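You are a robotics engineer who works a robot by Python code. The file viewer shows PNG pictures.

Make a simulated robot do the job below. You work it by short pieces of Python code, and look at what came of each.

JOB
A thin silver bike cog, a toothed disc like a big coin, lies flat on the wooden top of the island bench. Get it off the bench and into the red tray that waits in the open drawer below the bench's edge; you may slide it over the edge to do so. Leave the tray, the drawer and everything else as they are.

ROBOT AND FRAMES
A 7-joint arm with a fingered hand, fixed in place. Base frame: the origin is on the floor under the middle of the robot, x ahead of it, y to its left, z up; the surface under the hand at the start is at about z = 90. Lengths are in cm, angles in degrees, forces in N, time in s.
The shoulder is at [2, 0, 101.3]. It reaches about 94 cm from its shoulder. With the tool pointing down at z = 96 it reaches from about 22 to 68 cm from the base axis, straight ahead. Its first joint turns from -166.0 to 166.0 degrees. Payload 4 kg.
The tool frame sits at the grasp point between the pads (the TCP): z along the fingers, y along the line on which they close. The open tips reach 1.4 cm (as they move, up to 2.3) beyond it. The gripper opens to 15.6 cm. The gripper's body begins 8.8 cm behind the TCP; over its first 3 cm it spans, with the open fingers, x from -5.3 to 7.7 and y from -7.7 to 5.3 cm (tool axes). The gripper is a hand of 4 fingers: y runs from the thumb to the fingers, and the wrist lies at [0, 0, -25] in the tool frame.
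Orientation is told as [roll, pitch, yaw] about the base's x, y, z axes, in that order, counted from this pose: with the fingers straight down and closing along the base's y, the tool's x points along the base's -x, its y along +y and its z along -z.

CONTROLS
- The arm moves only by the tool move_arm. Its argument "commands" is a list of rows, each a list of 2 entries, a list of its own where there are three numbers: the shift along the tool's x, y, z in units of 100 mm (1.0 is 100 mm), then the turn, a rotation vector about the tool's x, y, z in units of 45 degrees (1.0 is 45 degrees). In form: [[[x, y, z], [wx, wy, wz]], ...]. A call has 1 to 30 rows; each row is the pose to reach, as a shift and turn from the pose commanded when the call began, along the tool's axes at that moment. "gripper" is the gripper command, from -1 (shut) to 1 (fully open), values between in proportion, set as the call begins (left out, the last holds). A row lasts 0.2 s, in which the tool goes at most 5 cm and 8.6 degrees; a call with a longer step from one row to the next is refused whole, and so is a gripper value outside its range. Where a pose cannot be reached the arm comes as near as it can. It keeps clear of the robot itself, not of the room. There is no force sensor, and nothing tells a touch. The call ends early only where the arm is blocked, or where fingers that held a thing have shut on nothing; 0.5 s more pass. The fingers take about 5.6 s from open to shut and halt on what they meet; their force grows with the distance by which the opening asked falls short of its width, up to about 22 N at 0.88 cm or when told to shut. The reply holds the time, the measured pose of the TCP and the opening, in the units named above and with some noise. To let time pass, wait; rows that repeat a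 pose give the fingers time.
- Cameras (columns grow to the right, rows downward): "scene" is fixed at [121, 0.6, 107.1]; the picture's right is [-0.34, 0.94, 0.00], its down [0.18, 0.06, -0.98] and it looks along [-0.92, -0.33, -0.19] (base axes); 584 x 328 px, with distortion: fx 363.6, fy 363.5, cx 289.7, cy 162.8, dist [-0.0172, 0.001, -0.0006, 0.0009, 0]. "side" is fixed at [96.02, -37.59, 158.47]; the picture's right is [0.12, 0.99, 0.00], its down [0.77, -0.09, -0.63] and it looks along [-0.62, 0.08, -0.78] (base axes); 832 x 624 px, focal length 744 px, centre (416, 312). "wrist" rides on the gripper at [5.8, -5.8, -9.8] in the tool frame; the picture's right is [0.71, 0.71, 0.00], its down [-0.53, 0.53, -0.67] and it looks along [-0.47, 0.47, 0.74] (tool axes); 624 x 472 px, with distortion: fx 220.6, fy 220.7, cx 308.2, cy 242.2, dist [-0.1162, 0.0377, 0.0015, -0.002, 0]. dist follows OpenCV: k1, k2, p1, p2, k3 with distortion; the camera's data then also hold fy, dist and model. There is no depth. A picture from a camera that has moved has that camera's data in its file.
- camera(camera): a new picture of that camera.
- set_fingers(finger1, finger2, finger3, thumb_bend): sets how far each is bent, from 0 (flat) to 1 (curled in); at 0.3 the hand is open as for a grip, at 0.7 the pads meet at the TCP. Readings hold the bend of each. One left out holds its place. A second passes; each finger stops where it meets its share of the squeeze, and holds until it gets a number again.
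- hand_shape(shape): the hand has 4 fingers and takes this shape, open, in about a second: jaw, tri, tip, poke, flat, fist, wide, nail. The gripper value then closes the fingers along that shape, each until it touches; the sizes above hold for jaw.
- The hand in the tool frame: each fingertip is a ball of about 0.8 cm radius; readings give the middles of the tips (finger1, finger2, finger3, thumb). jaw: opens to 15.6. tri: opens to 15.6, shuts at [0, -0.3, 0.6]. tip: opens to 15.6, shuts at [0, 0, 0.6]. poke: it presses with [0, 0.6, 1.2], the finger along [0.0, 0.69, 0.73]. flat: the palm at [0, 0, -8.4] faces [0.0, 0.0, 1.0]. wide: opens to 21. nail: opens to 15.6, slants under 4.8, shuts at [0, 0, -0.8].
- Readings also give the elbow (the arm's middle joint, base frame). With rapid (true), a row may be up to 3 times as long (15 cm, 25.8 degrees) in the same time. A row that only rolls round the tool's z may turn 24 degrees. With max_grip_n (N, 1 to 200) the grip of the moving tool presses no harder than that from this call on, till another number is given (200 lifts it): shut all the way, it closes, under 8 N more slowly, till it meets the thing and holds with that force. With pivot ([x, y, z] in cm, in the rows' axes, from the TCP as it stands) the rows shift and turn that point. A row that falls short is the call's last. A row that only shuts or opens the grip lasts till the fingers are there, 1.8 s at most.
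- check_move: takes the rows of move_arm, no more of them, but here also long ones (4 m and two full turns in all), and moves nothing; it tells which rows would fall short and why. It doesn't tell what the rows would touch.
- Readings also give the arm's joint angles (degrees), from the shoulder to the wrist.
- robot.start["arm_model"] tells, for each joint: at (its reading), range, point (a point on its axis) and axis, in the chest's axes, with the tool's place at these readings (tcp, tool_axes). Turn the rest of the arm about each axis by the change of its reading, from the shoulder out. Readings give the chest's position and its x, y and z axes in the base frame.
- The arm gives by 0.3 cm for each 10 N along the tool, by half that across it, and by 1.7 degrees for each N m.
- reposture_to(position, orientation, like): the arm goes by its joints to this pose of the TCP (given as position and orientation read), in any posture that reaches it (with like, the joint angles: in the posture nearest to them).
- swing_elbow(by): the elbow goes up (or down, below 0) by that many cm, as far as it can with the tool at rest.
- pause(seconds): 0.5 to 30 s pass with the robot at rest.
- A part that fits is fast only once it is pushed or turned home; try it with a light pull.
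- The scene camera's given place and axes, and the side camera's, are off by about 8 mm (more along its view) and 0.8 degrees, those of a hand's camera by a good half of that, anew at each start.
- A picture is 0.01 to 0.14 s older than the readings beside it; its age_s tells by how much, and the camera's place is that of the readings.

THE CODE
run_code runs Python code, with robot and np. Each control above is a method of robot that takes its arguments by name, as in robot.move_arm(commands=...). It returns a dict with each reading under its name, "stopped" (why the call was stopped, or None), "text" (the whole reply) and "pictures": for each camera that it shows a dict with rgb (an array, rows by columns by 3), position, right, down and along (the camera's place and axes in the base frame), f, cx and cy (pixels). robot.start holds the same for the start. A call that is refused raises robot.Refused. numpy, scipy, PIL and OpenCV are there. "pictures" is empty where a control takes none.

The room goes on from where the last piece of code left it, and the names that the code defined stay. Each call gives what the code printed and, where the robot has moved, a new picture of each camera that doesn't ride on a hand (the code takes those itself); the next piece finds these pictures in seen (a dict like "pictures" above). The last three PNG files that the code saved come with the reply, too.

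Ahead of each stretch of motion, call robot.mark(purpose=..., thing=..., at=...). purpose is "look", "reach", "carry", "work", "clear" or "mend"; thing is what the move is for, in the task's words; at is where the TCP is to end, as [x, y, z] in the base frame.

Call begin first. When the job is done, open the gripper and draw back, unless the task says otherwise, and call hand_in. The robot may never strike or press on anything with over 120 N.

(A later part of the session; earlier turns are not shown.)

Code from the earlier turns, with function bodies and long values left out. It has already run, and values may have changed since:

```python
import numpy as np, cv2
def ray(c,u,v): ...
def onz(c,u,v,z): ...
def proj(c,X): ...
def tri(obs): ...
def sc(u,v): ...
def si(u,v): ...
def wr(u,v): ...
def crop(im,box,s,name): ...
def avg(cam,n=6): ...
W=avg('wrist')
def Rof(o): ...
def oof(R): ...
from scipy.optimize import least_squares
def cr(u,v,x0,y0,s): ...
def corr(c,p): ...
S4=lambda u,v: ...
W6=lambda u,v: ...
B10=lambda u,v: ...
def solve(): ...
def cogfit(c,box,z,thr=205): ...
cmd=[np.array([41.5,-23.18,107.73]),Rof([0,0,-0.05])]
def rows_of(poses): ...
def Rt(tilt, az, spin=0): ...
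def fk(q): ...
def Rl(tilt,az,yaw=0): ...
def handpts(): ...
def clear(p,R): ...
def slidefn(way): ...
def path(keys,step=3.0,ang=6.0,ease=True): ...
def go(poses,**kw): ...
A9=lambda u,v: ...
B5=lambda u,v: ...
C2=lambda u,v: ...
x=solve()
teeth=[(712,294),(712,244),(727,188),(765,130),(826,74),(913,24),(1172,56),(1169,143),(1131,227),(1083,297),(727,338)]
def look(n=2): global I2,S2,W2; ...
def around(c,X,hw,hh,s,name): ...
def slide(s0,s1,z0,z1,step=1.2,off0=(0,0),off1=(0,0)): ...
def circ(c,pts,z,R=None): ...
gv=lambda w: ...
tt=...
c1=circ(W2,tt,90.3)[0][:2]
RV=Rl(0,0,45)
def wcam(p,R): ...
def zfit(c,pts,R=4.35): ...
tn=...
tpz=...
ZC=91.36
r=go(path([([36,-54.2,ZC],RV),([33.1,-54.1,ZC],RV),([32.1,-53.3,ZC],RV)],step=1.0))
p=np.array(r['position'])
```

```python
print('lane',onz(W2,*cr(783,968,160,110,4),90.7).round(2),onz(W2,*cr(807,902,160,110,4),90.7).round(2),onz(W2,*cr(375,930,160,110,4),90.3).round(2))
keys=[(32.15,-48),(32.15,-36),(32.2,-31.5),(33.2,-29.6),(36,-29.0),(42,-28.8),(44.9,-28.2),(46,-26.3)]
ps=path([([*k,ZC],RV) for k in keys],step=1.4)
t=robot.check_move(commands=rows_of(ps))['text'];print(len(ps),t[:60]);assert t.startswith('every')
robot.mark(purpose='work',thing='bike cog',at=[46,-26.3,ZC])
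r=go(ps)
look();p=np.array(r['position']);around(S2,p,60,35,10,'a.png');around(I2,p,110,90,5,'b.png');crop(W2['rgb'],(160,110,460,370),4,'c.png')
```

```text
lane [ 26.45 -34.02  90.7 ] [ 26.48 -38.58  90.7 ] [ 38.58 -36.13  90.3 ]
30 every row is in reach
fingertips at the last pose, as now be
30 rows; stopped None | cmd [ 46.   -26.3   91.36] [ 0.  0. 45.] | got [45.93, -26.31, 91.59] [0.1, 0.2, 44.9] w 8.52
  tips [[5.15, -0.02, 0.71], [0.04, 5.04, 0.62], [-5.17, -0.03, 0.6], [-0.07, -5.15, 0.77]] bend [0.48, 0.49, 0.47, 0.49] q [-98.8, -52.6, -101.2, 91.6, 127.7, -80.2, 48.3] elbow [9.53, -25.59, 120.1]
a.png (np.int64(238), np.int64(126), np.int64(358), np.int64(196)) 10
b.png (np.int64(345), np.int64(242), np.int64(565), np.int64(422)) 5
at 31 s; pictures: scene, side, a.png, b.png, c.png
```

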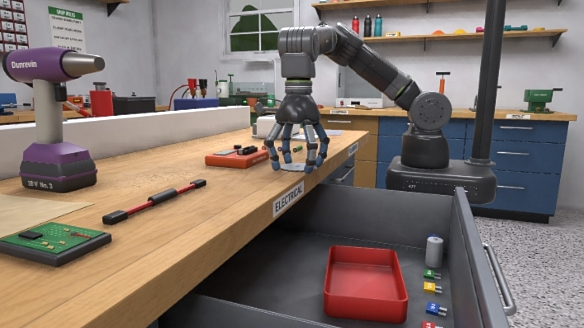

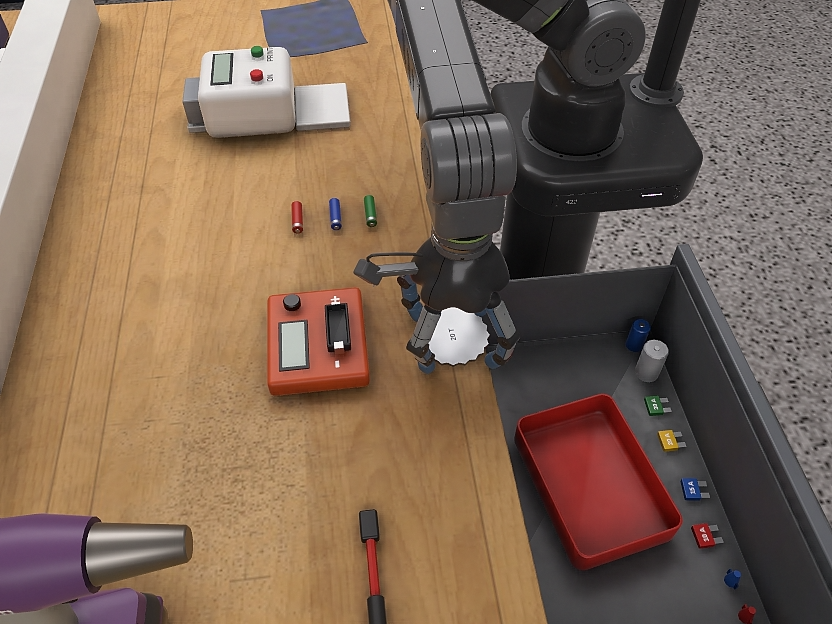

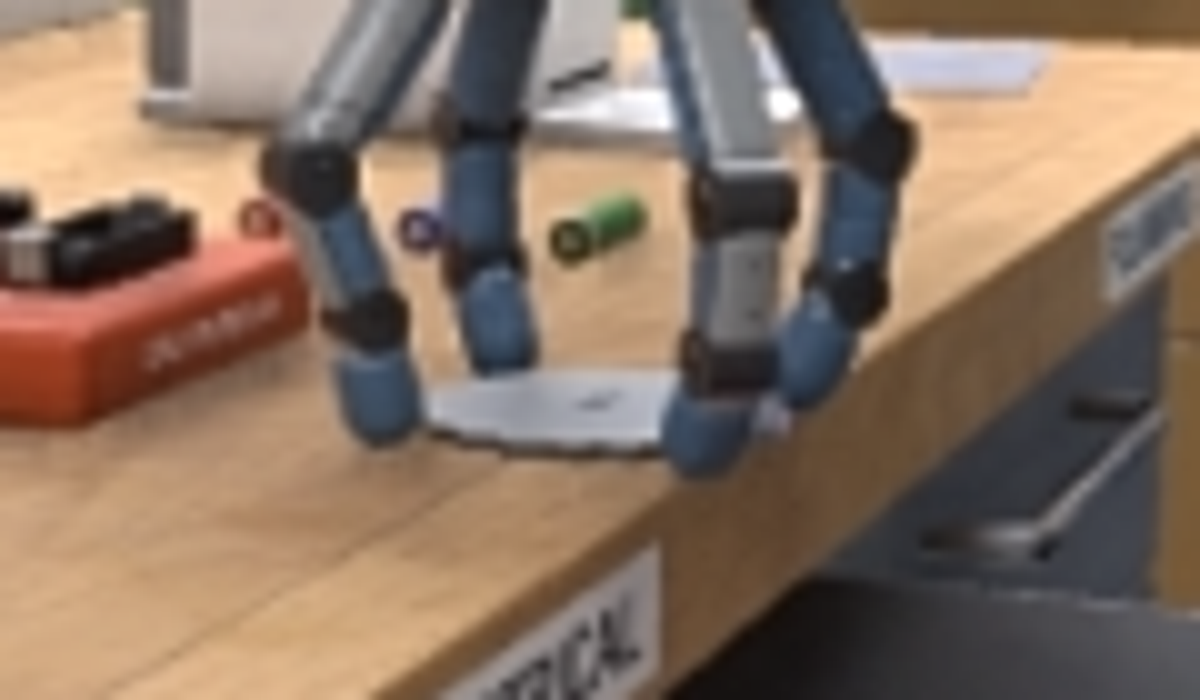

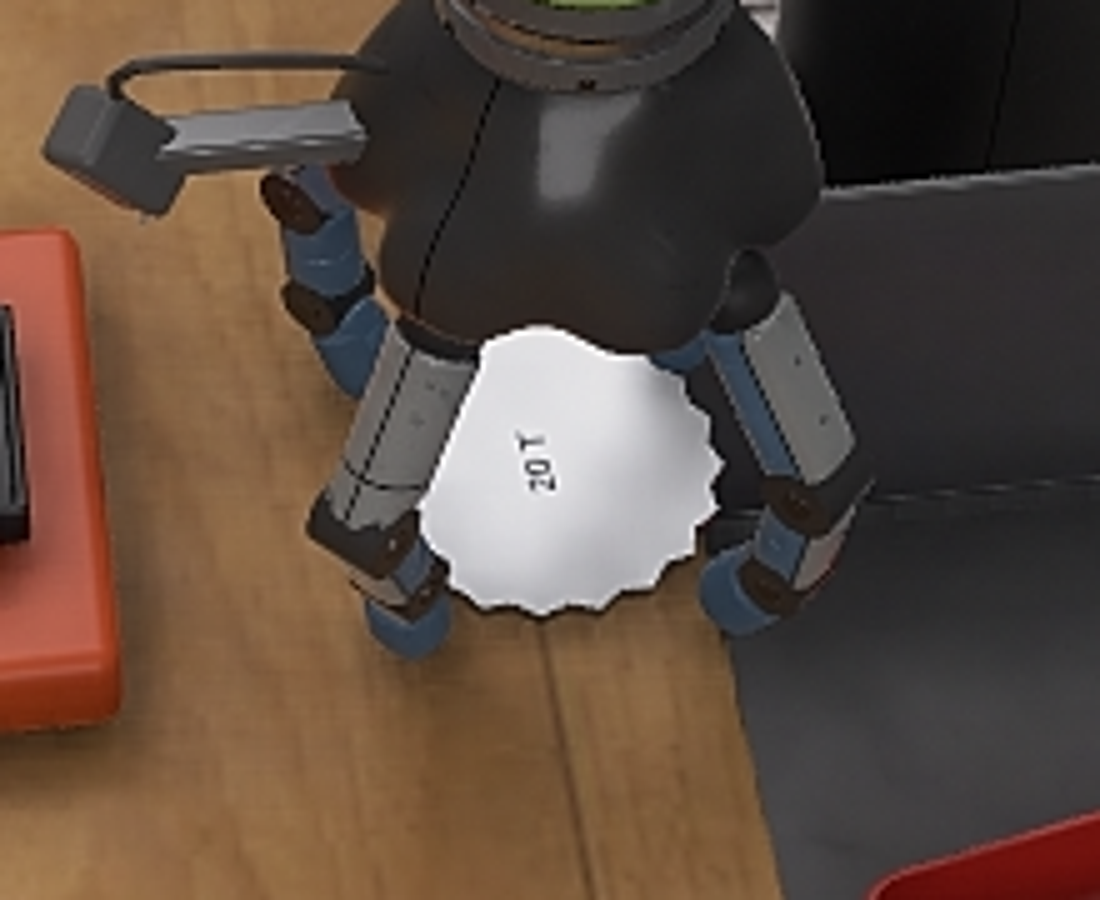

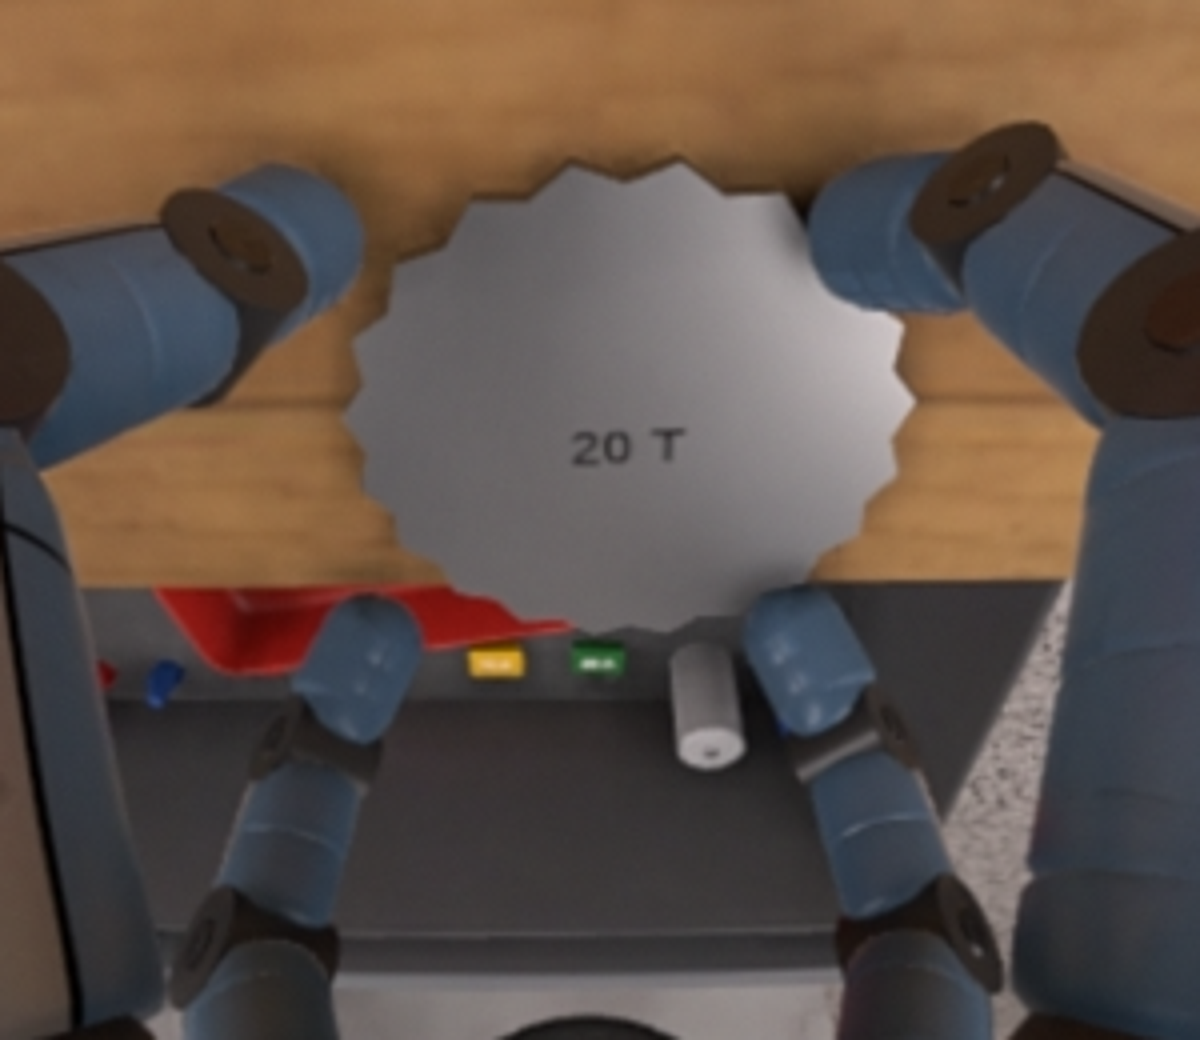

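```python
C4=lambda u,v:cr(u,v,160,110,4)
tn=[C4(*t) for t in [(572,165),(680,162),(782,194),(903,326),(915,403),(897,477),(860,537),(669,633),(594,635),(518,622),(453,592),(400,546),(362,488),(343,417),(351,340),(394,266),(470,201)]]
f,e=zfit(W2,tn);print(f,e)
print('edge',[onz(W2,*C4(*t),f[2]-.27).round(2) for t in [(100,587),(420,584),(850,581),(1050,579)]])
print('side',circ(I2,[cr(*t,345,242,5) for t in [(686,378),(712,418),(724,463),(719,509),(696,553),(656,587),(600,609),(541,613),(487,606),(447,580)]],90.25,4.35),onz(I2,*cr(760,790,345,242,5),89.98).round(2))
print('drawer front top',[onz(W2,*C4(*t),85.1).round(1) for t in [(600,970),(600,935)]])
for tl in(70,80,90):
    print(tl,robot.check_move(commands=rows_of([([46,-22,97],RV),([45.5,-16,96],Rl(40,-90,20)),([45.5,-16,91],Rl(tl,-90)),([45.5,-20.7,90.2],Rl(tl,-90))]))['text'])
```

```text
[ 45.29 -26.35  90.23] 0.04
edge [array([ 55.  , -23.13,  89.96]), array([ 48.99, -23.15,  89.96]), array([ 41.23, -23.11,  89.96]), array([ 37.42, -23.08,  89.96])]
side (array([ 45.11, -26.37]), 0.27) [ 54.43 -22.97  89.98]
drawer front top [array([45.8,  7.1, 85.1]), array([45.8,  3.2, 85.1])]
70 every row is in reach
fingertips at the last pose, as now bent (base frame): [[40.4, -21.3, 90.0], [45.5, -19.6, 85.3], [50.7, -21.3, 90.1], [45.5, -23.1, 94.7]]
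80 every row is in reach
fingertips at the last pose, as now bent (base frame): [[40.4, -21.3, 90.1], [45.5, -20.4, 85.2], [50.7, -21.3, 90.2], [45.5, -22.3, 95.1]]
90 every row is in reach
fingertips at the last pose, as now bent (base frame): [[40.4, -21.3, 90.2], [45.5, -21.3, 85.2], [50.7, -21.3, 90.3], [45.5, -21.4, 95.3]]
at 31 s; pictures: scene, side
```

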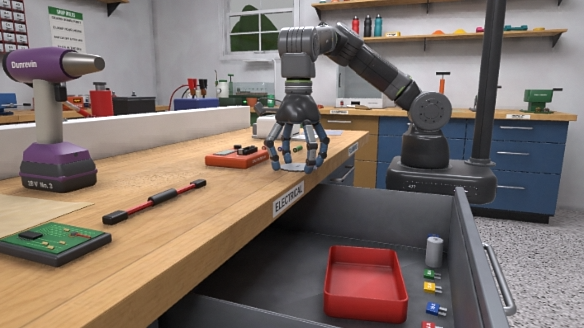

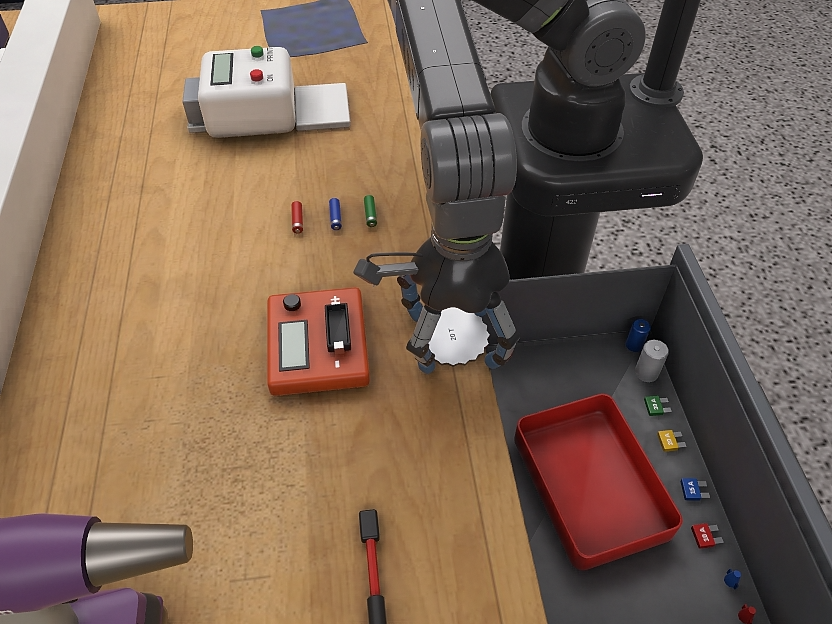

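```python
robot.mark(purpose='work',thing='bike cog',at=[45.8,-23.8,ZC])
r=go(path([([45.8,-23.8,ZC],RV)],step=.7))
look();p=np.array(r['position']);around(S2,p,60,35,10,'a.png');around(I2,p,110,90,5,'b.png');crop(W2['rgb'],(160,110,460,370),4,'c.png')
```

```text
6 rows; stopped None | cmd [ 45.8  -23.8   91.36] [ 0.  0. 45.] | got [45.75, -23.81, 91.56] [-0.1, 0.3, 44.8] w 8.62
  tips [[5.15, -0.02, 0.71], [-0.11, 5.07, 0.61], [-5.11, -0.07, 0.63], [0.02, -5.07, 0.64]] bend [0.48, 0.48, 0.48, 0.48] q [-98.8, -51.3, -100.0, 95.1, 128.2, -79.3, 51.6] elbow [9.74, -25.12, 121.34]
a.png (np.int64(249), np.int64(127), np.int64(369), np.int64(197)) 10
b.png (np.int64(366), np.int64(239), np.int64(586), np.int64(419)) 5
at 33 s; pictures: scene, side, a.png, b.png, c.png
```

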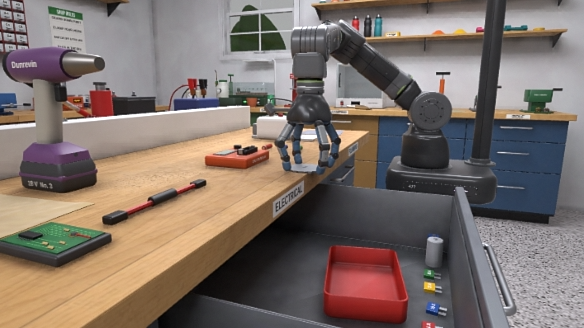

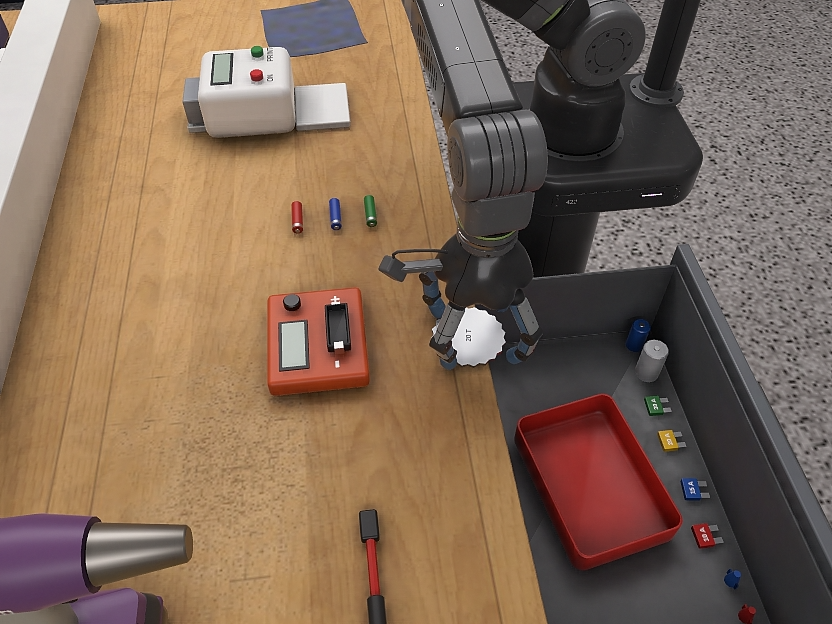

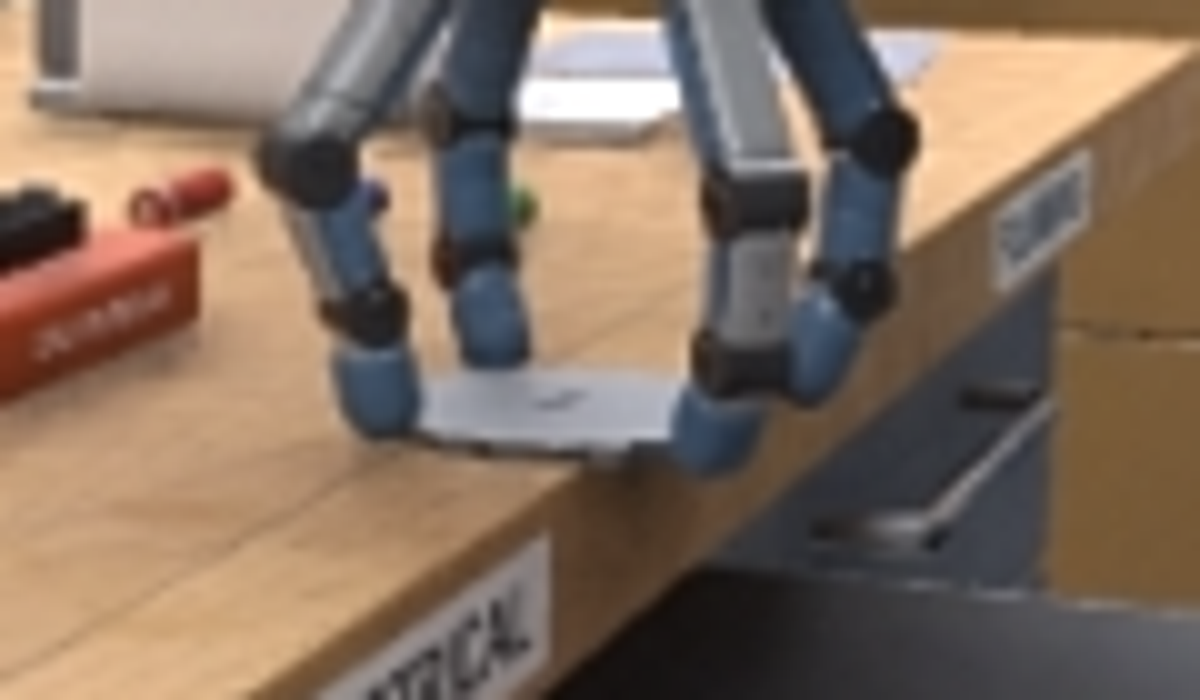

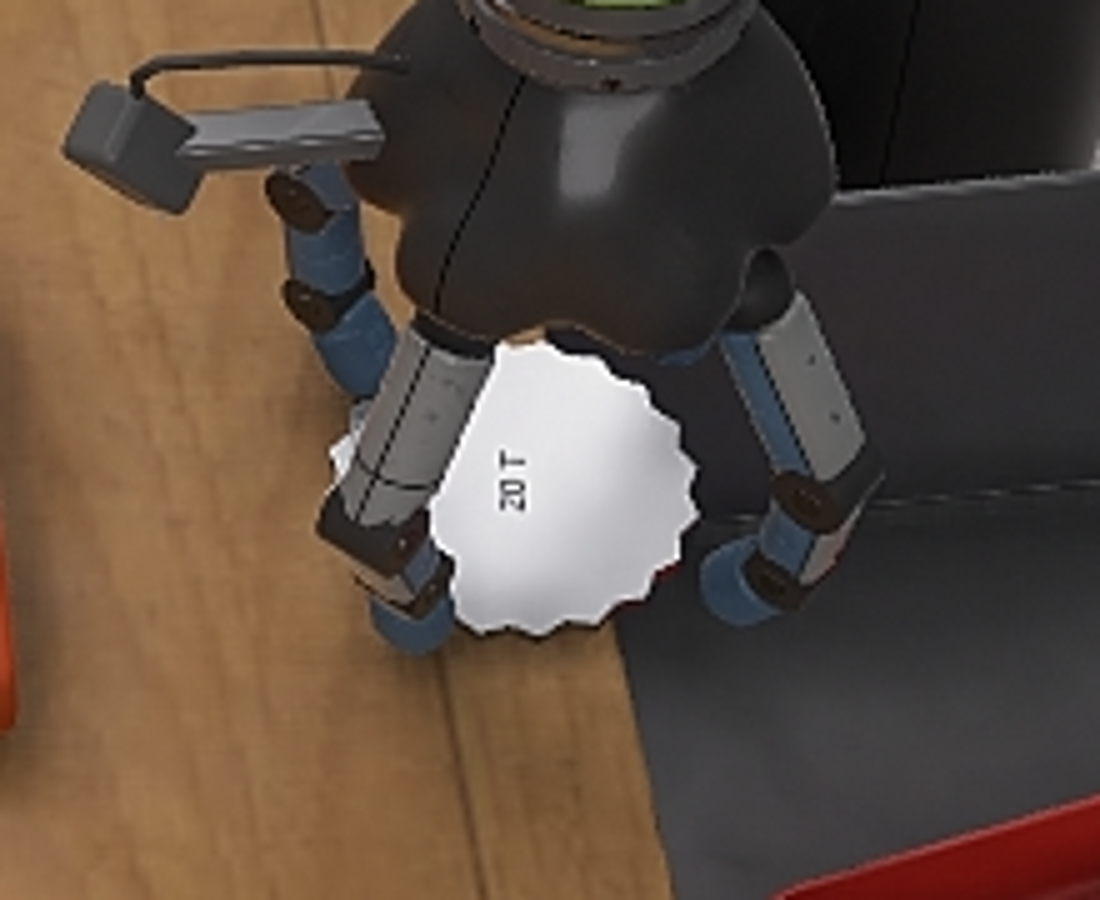

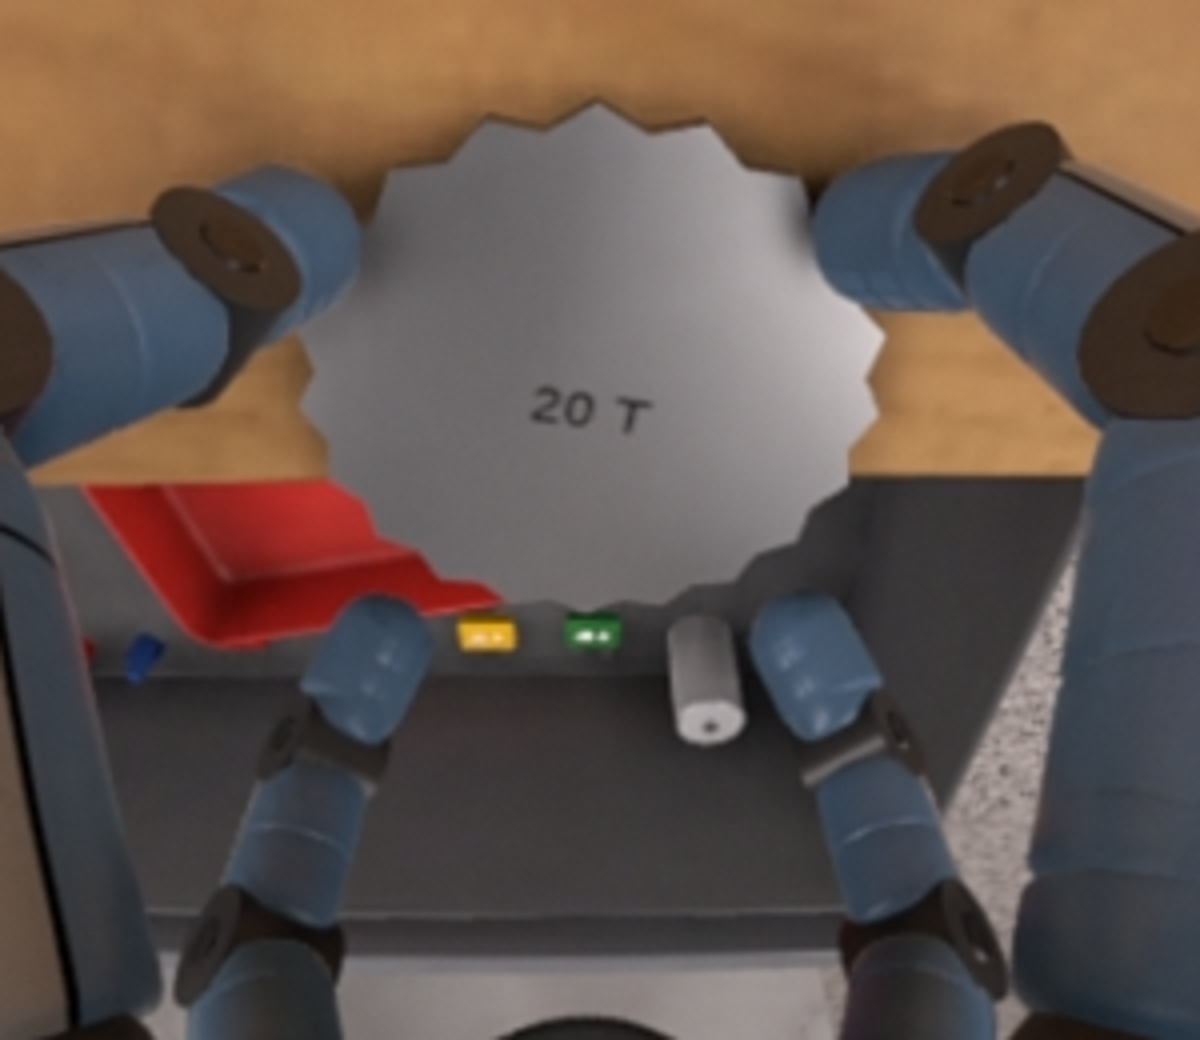

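```python
tn=[C4(*t) for t in [(597,104),(707,124),(802,179),(886,335),(879,414),(849,483),(802,541),(737,582),(663,605),(586,612),(510,604),(437,577),(376,535),(327,477),(299,407),(388,173),(488,121)]]
f,e=zfit(W2,tn);print(f,e)
print('edge',[onz(W2,*C4(*t),f[2]-.27).round(2) for t in [(100,484),(300,480),(880,476),(1070,476)]])
print('side',circ(I2,[cr(*t,366,239,5) for t in [(596,355),(647,384),(682,422),(699,470),(699,517),(680,561),(646,597),(598,624),(539,635),(481,631),(330,453)]],90.25,4.35),onz(I2,*cr(640,735,366,239,5),89.98).round(2))
```

```text
[ 45.63 -24.64  90.2 ] 0.05
edge [array([ 53.79, -23.22,  89.93]), array([ 50.38, -23.22,  89.93]), array([ 40.94, -23.15,  89.93]), array([ 37.65, -23.12,  89.93])]
side (array([ 45.54, -24.58]), 0.05) [ 52.61 -22.95  89.98]
at 33 s; pictures: none, as the robot has not moved
```

```python
RP=Rl(82,-90)
robot.mark(purpose='work',thing='bike cog',at=[45.8,-23.3,ZC])
r=go([([45.8,-23.55,ZC],RV),([45.8,-23.3,ZC],RV)])
ps=path([([45.8,-23.3,93.6],RV),([45.7,-20.5,97],Rl(22,-90,33)),([45.6,-16,96],Rl(55,-90,14)),([45.6,-15.8,90.9],RP)],step=1.6,ang=6.5)
T4=np.array([[5.1,0,.62],[0,5.1,.62],[-5.1,0,.62],[0,-5.1,.62]])
for p,R in ps:
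    X=p+T4@R.T
    dc=np.hypot(np.maximum(0,np.linalg.norm(X[:,:2]-[45.6,-24.1],axis=1)-4.35),X[:,2]-90.1)-.8
    print(round(dc.min(),1),end=' ')
t=robot.check_move(commands=rows_of(ps))['text'];print(len(ps),t[:60]);assert t.startswith('every')
robot.mark(purpose='reach',thing='bike cog',at=[45.6,-15.8,90.9])
r=go(ps)
r=robot.hand_shape(shape='tip');print(r['text'])
look();p=np.array([45.6,-20,90]);around(S2,p+[0,6,0],110,70,6,'a.png');around(I2,p,110,90,5,'b.png');crop(W2['rgb'],(0,0,624,472),2,'c.png')
```

```text
2 rows; stopped None | cmd [ 45.8  -23.3   91.36] [ 0.  0. 45.] | got [45.9, -23.49, 91.59] [-0.2, 0.4, 44.8] w 8.66
  tips [[5.15, -0.12, 0.69], [-0.11, 5.07, 0.61], [-5.11, -0.07, 0.63], [0.02, -5.07, 0.64]] bend [0.47, 0.48, 0.48, 0.47] q [-99.0, -51.0, -99.8, 95.6, 128.2, -79.2, 52.3] elbow [10.03, -24.79, 121.2]
0.4 1.5 2.8 3.7 4.5 5.0 5.1 5.2 5.4 5.7 5.8 5.6 5.1 4.7 4.4 4.5 4.2 4.1 18 every row is in reach
fingertips at the last pose, as now be
18 rows; stopped None | cmd [ 45.6 -15.8  90.9] [-82.   0.   0.] | got [45.73, -15.75, 90.99] [-82.0, 0.1, 0.2] w 8.64
  tips [[5.06, -0.04, 0.56], [-0.11, 5.07, 0.61], [-5.11, -0.07, 0.63], [0.02, -5.07, 0.64]] bend [0.48, 0.48, 0.48, 0.47] q [-153.6, -50.2, -135.3, 111.8, 83.3, -114.5, 152.8] elbow [27.0, -9.61, 120.15]
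clock: 38.6
position: [45.69, -15.77, 90.97]
orientation: [-82.0, 0.1, 0.2]
width: 15.26
shape: tip
bend: [0.09, 0.3, 0.1, 0.31]
fingertips: [[10.94, 0.01, -0.81], [-0.03, 8.48, 0.66], [-10.95, -0.05, -0.67], [-0.03, -8.48, 0.67]]
joint angles: [-153.6, -50.2, -135.3, 111.9, 83.3, -114.5, 152.8]
elbow: [27.0, -9.61, 120.15]
chest position: [-0.12, -0.11, 101.36]
chest axes: [[1.0, 0.0, 0.0], [0.0, 1.0, 0.0], [0.0, 0.0, 1.0]]
a.png (np.int64(243), np.int64(103), np.int64(463), np.int64(243)) 6
b.png (np.int64(397), np.int64(242), np.int64(617), np.int64(422)) 5
at 39 s; pictures: scene, side, a.png, b.png, c.png
```

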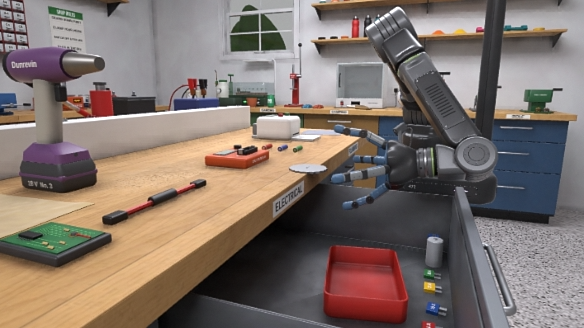

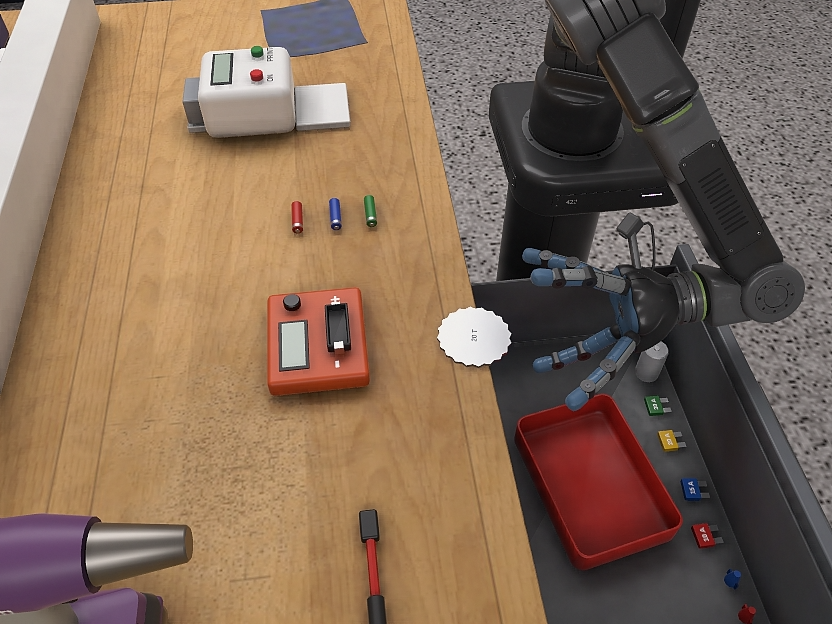

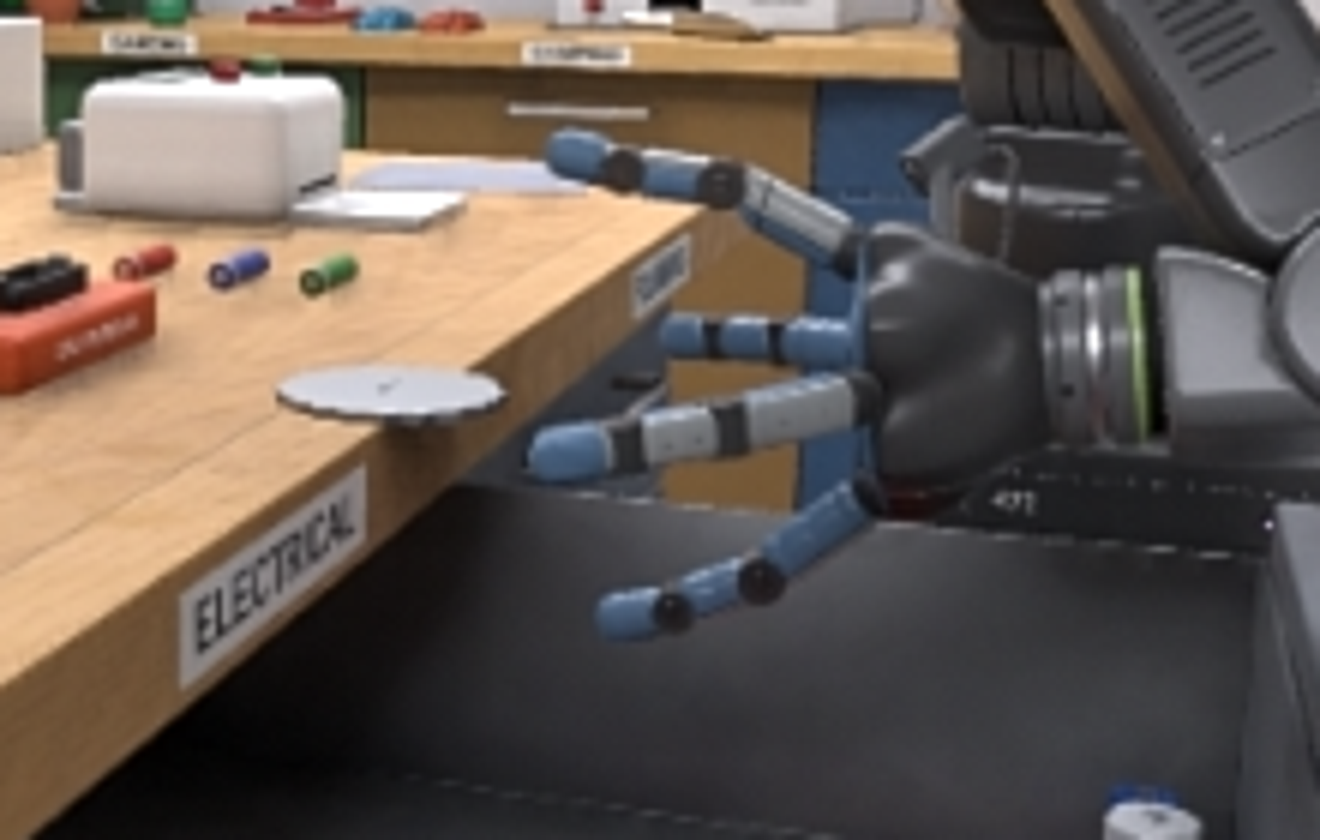

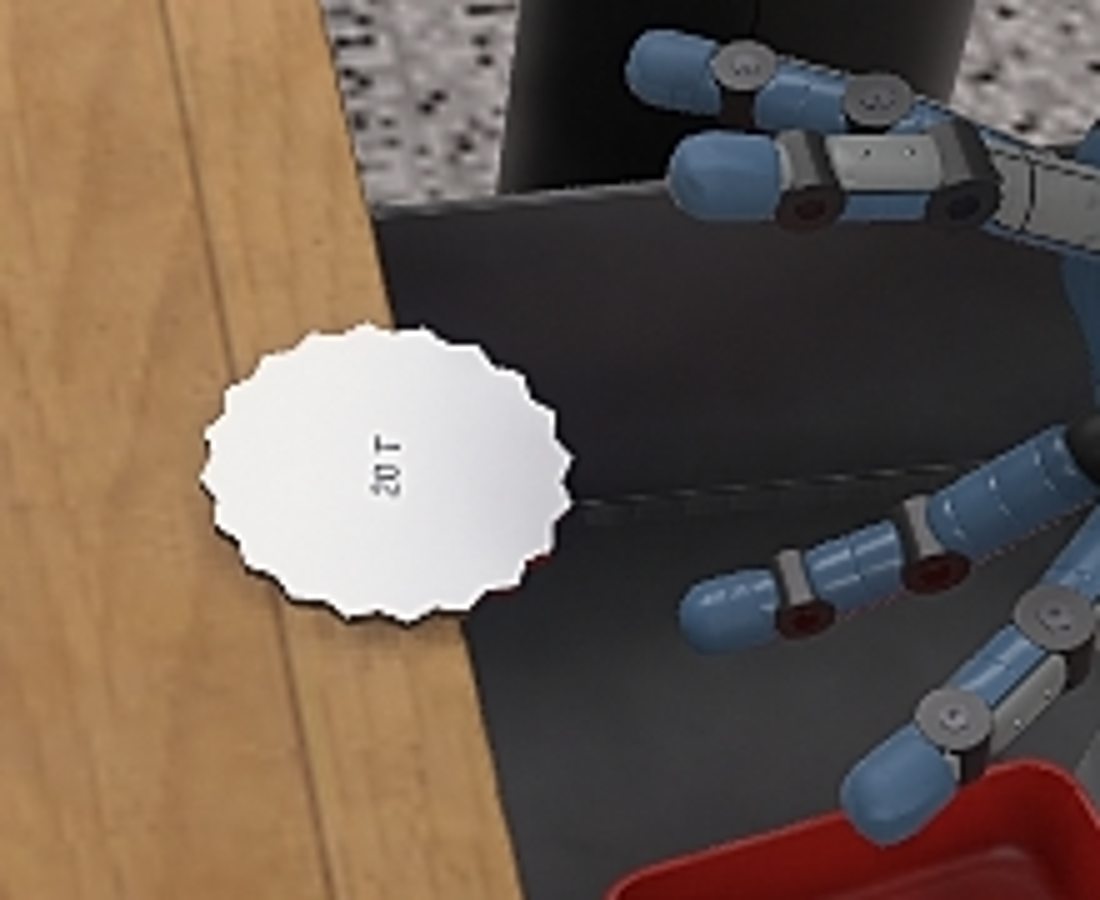

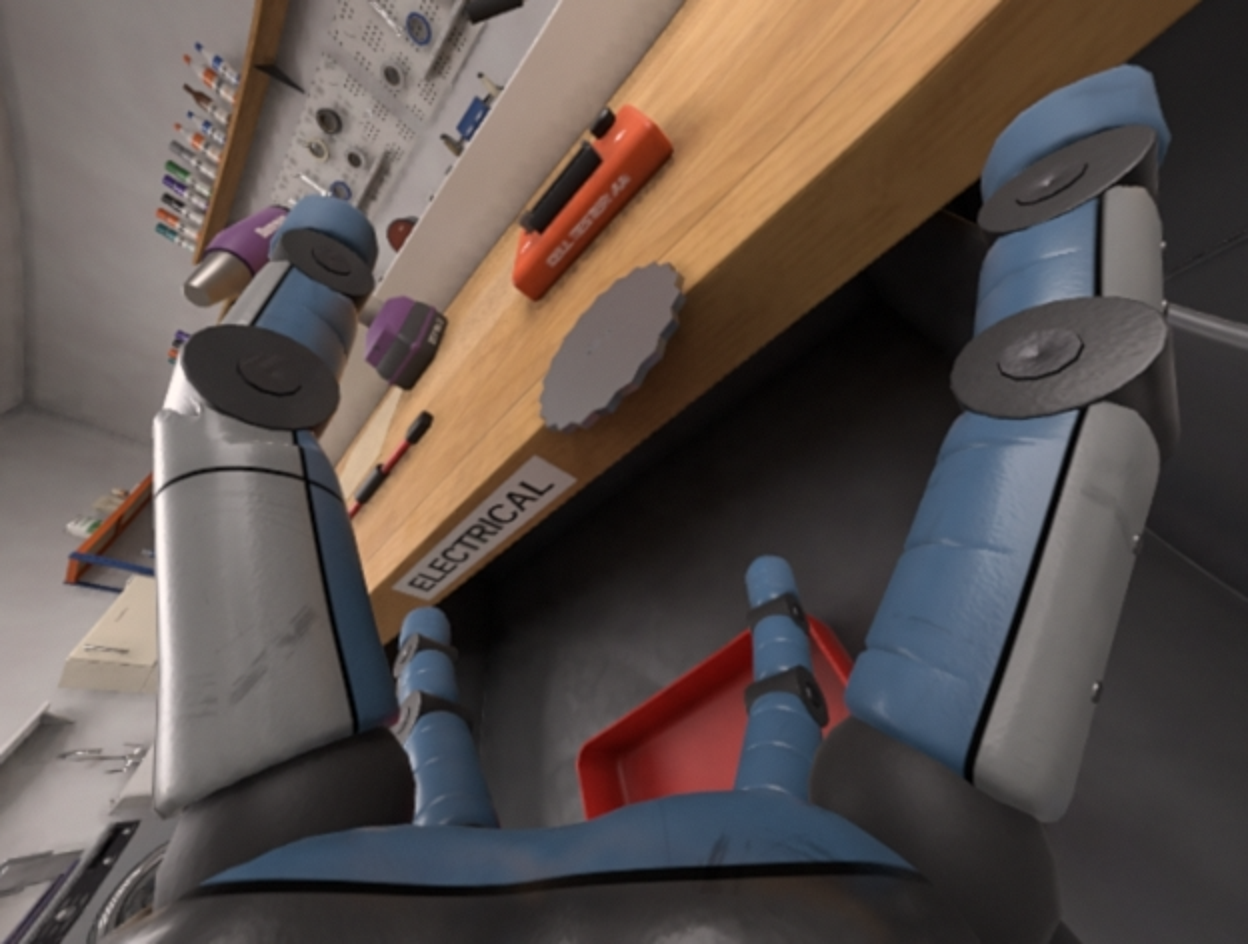

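```python
cc=circ(I2,[cr(*t,397,242,5) for t in [(366,321),(423,325),(478,344),(524,374),(557,412),(574,457),(572,504),(554,549),(518,585),(468,610),(409,620),(348,616),(291,597),(246,566),(214,525),(199,479),(203,433),(224,389),(262,354),(310,332)]],90.25);print(cc,onz(I2,*cr(490,740,397,242,5),89.98).round(2))
cx=float(cc[0][0])
robot.mark(purpose='reach',thing='bike cog',at=[cx,-21.0,90.22])
r=go(path([([cx,-21.0,90.22],RP)],step=.27),gripper=gv(2.2))
look();p=np.array([45.6,-21,90]);around(S2,p,50,35,12,'a.png');around(I2,p,80,60,7,'b.png');crop(W2['rgb'],(160,110,460,370),4,'c.png')
```

```text
(array([ 45.65, -23.93,   4.35]), 0.04) [ 53.14 -22.94  89.98]
22 rows; stopped None | cmd [ 45.65 -21.    90.22] [-82.   0.   0.] | got [45.69, -21.09, 90.28] [-82.0, 0.2, 0.2] w 2.33
  tips [[11.4, 0.01, -1.1], [0.05, 1.82, 0.59], [-11.35, 0.02, -1.09], [0.01, -1.92, 0.66]] bend [0.02, 0.65, 0.03, 0.64] q [-148.7, -49.2, -138.0, 113.1, 78.6, -109.5, 151.3] elbow [25.77, -11.45, 120.5]
a.png (np.int64(271), np.int64(135), np.int64(371), np.int64(205)) 12
b.png (np.int64(419), np.int64(273), np.int64(579), np.int64(393)) 7
at 46 s; pictures: scene, side, a.png, b.png, c.png
```

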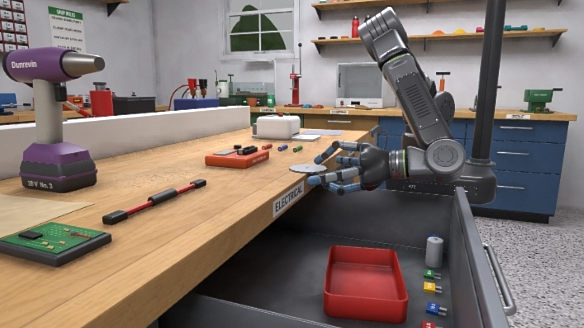

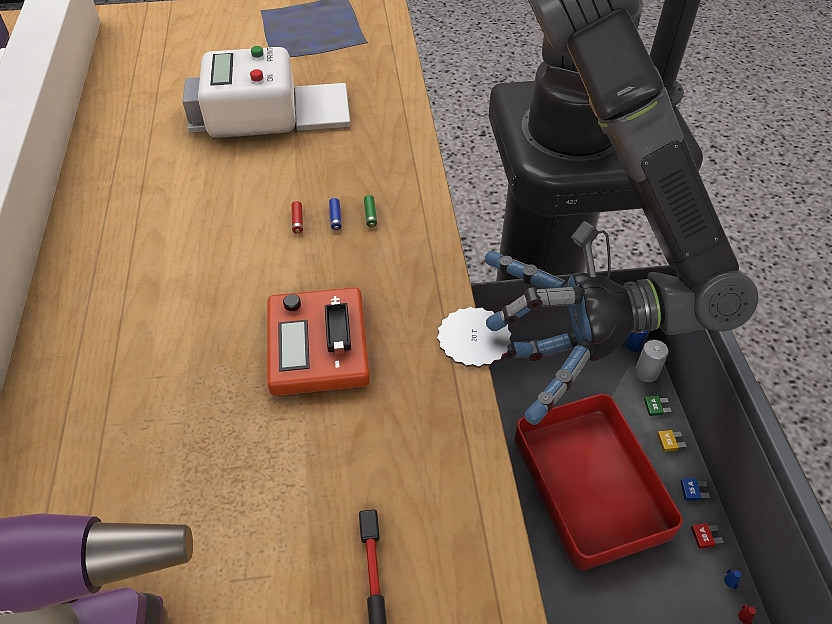

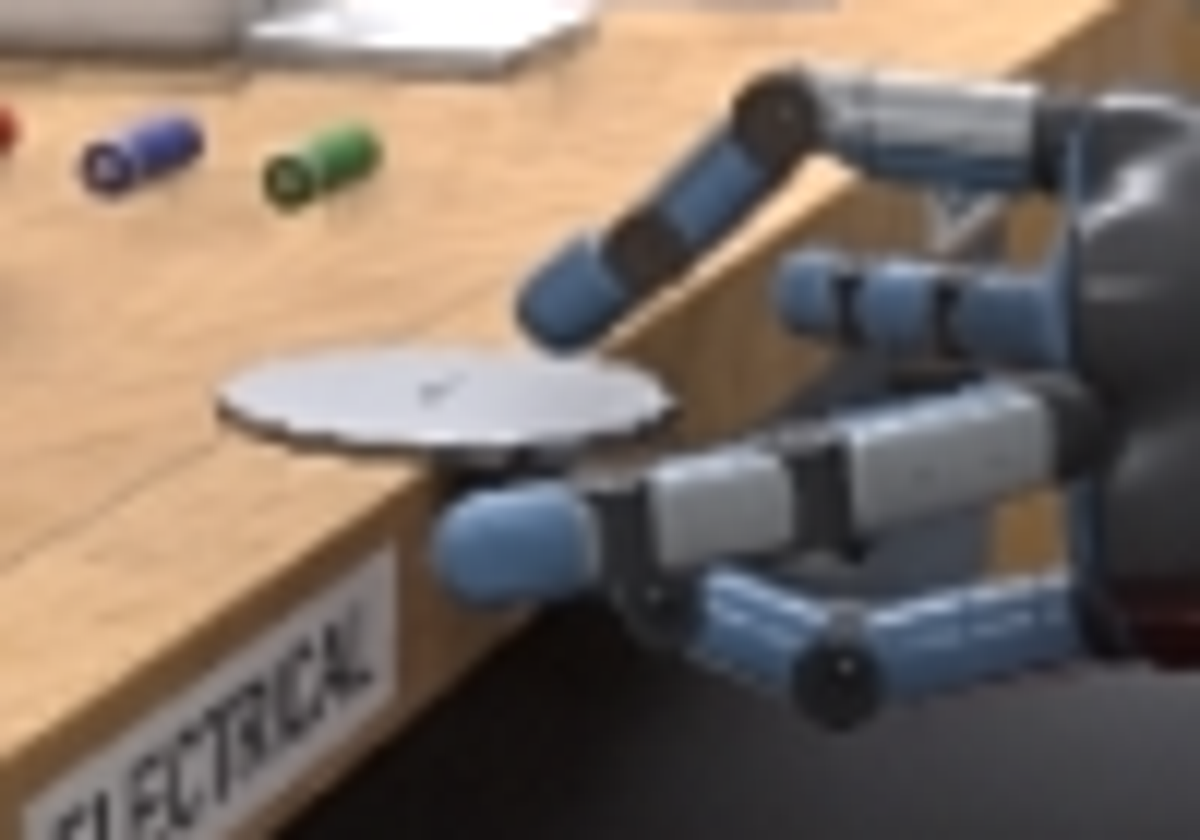

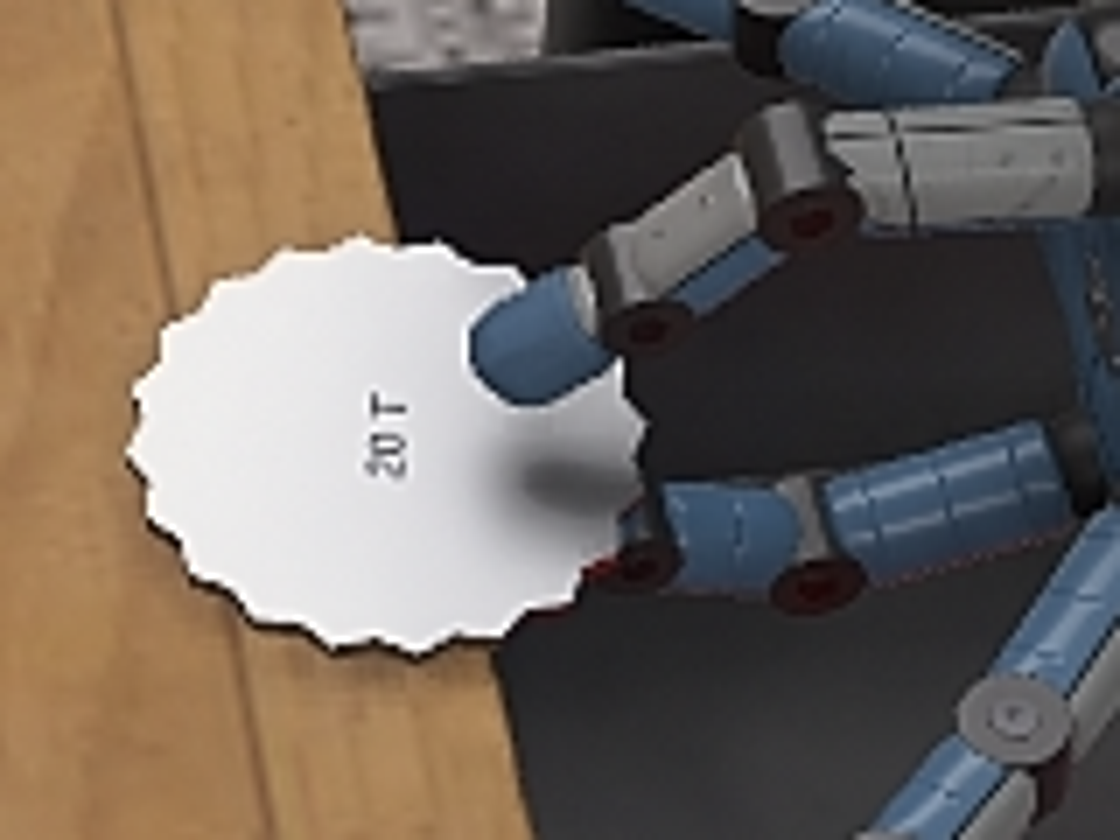

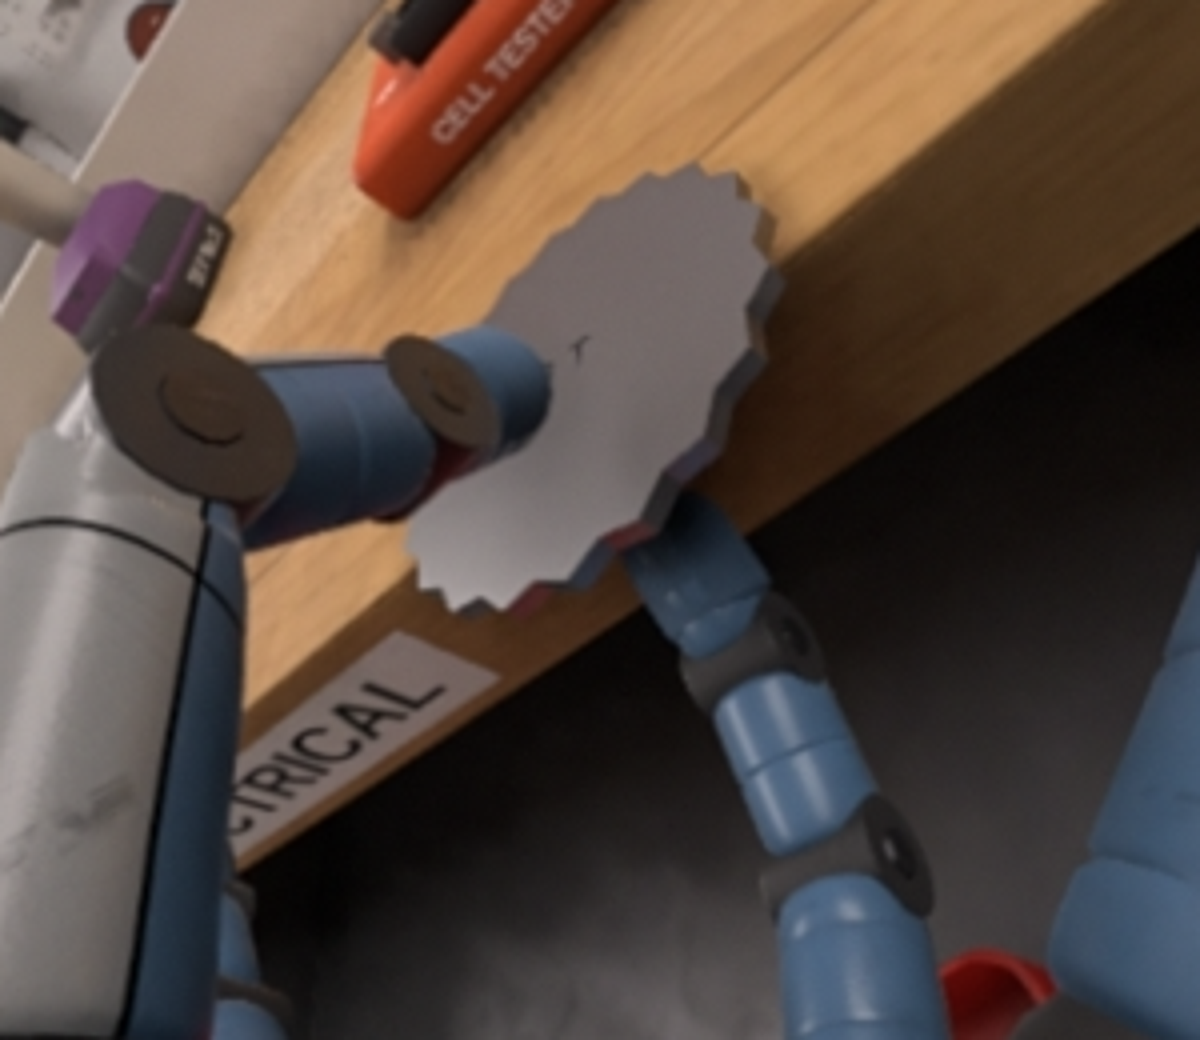

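```python
robot.mark(purpose='reach',thing='bike cog',at=[cx,-21.0,90.22])
r=go([(cmd[0].copy(),RP)],gripper=-1)
look();p=np.array([45.6,-21,90]);around(S2,p,50,35,12,'a.png');around(I2,p,80,60,7,'b.png');crop(W2['rgb'],(160,110,460,370),4,'c.png')
```

```text
1 rows; stopped None | cmd [ 45.65 -21.    90.22] [-82.   0.   0.] | got [45.65, -21.07, 90.4] [-82.1, 0.1, 0.2] w 0.19
  tips [[10.08, -0.01, 0.06], [-0.06, 0.79, 0.51], [-9.99, -0.05, 0.08], [0.01, -0.57, 0.48]] bend [0.17, 0.7, 0.18, 0.71] q [-148.6, -49.1, -138.0, 113.1, 78.5, -109.6, 151.3] elbow [25.77, -11.45, 120.5]
a.png (np.int64(271), np.int64(135), np.int64(371), np.int64(205)) 12
b.png (np.int64(419), np.int64(273), np.int64(579), np.int64(393)) 7
at 48 s; pictures: scene, side, a.png, b.png, c.png
```

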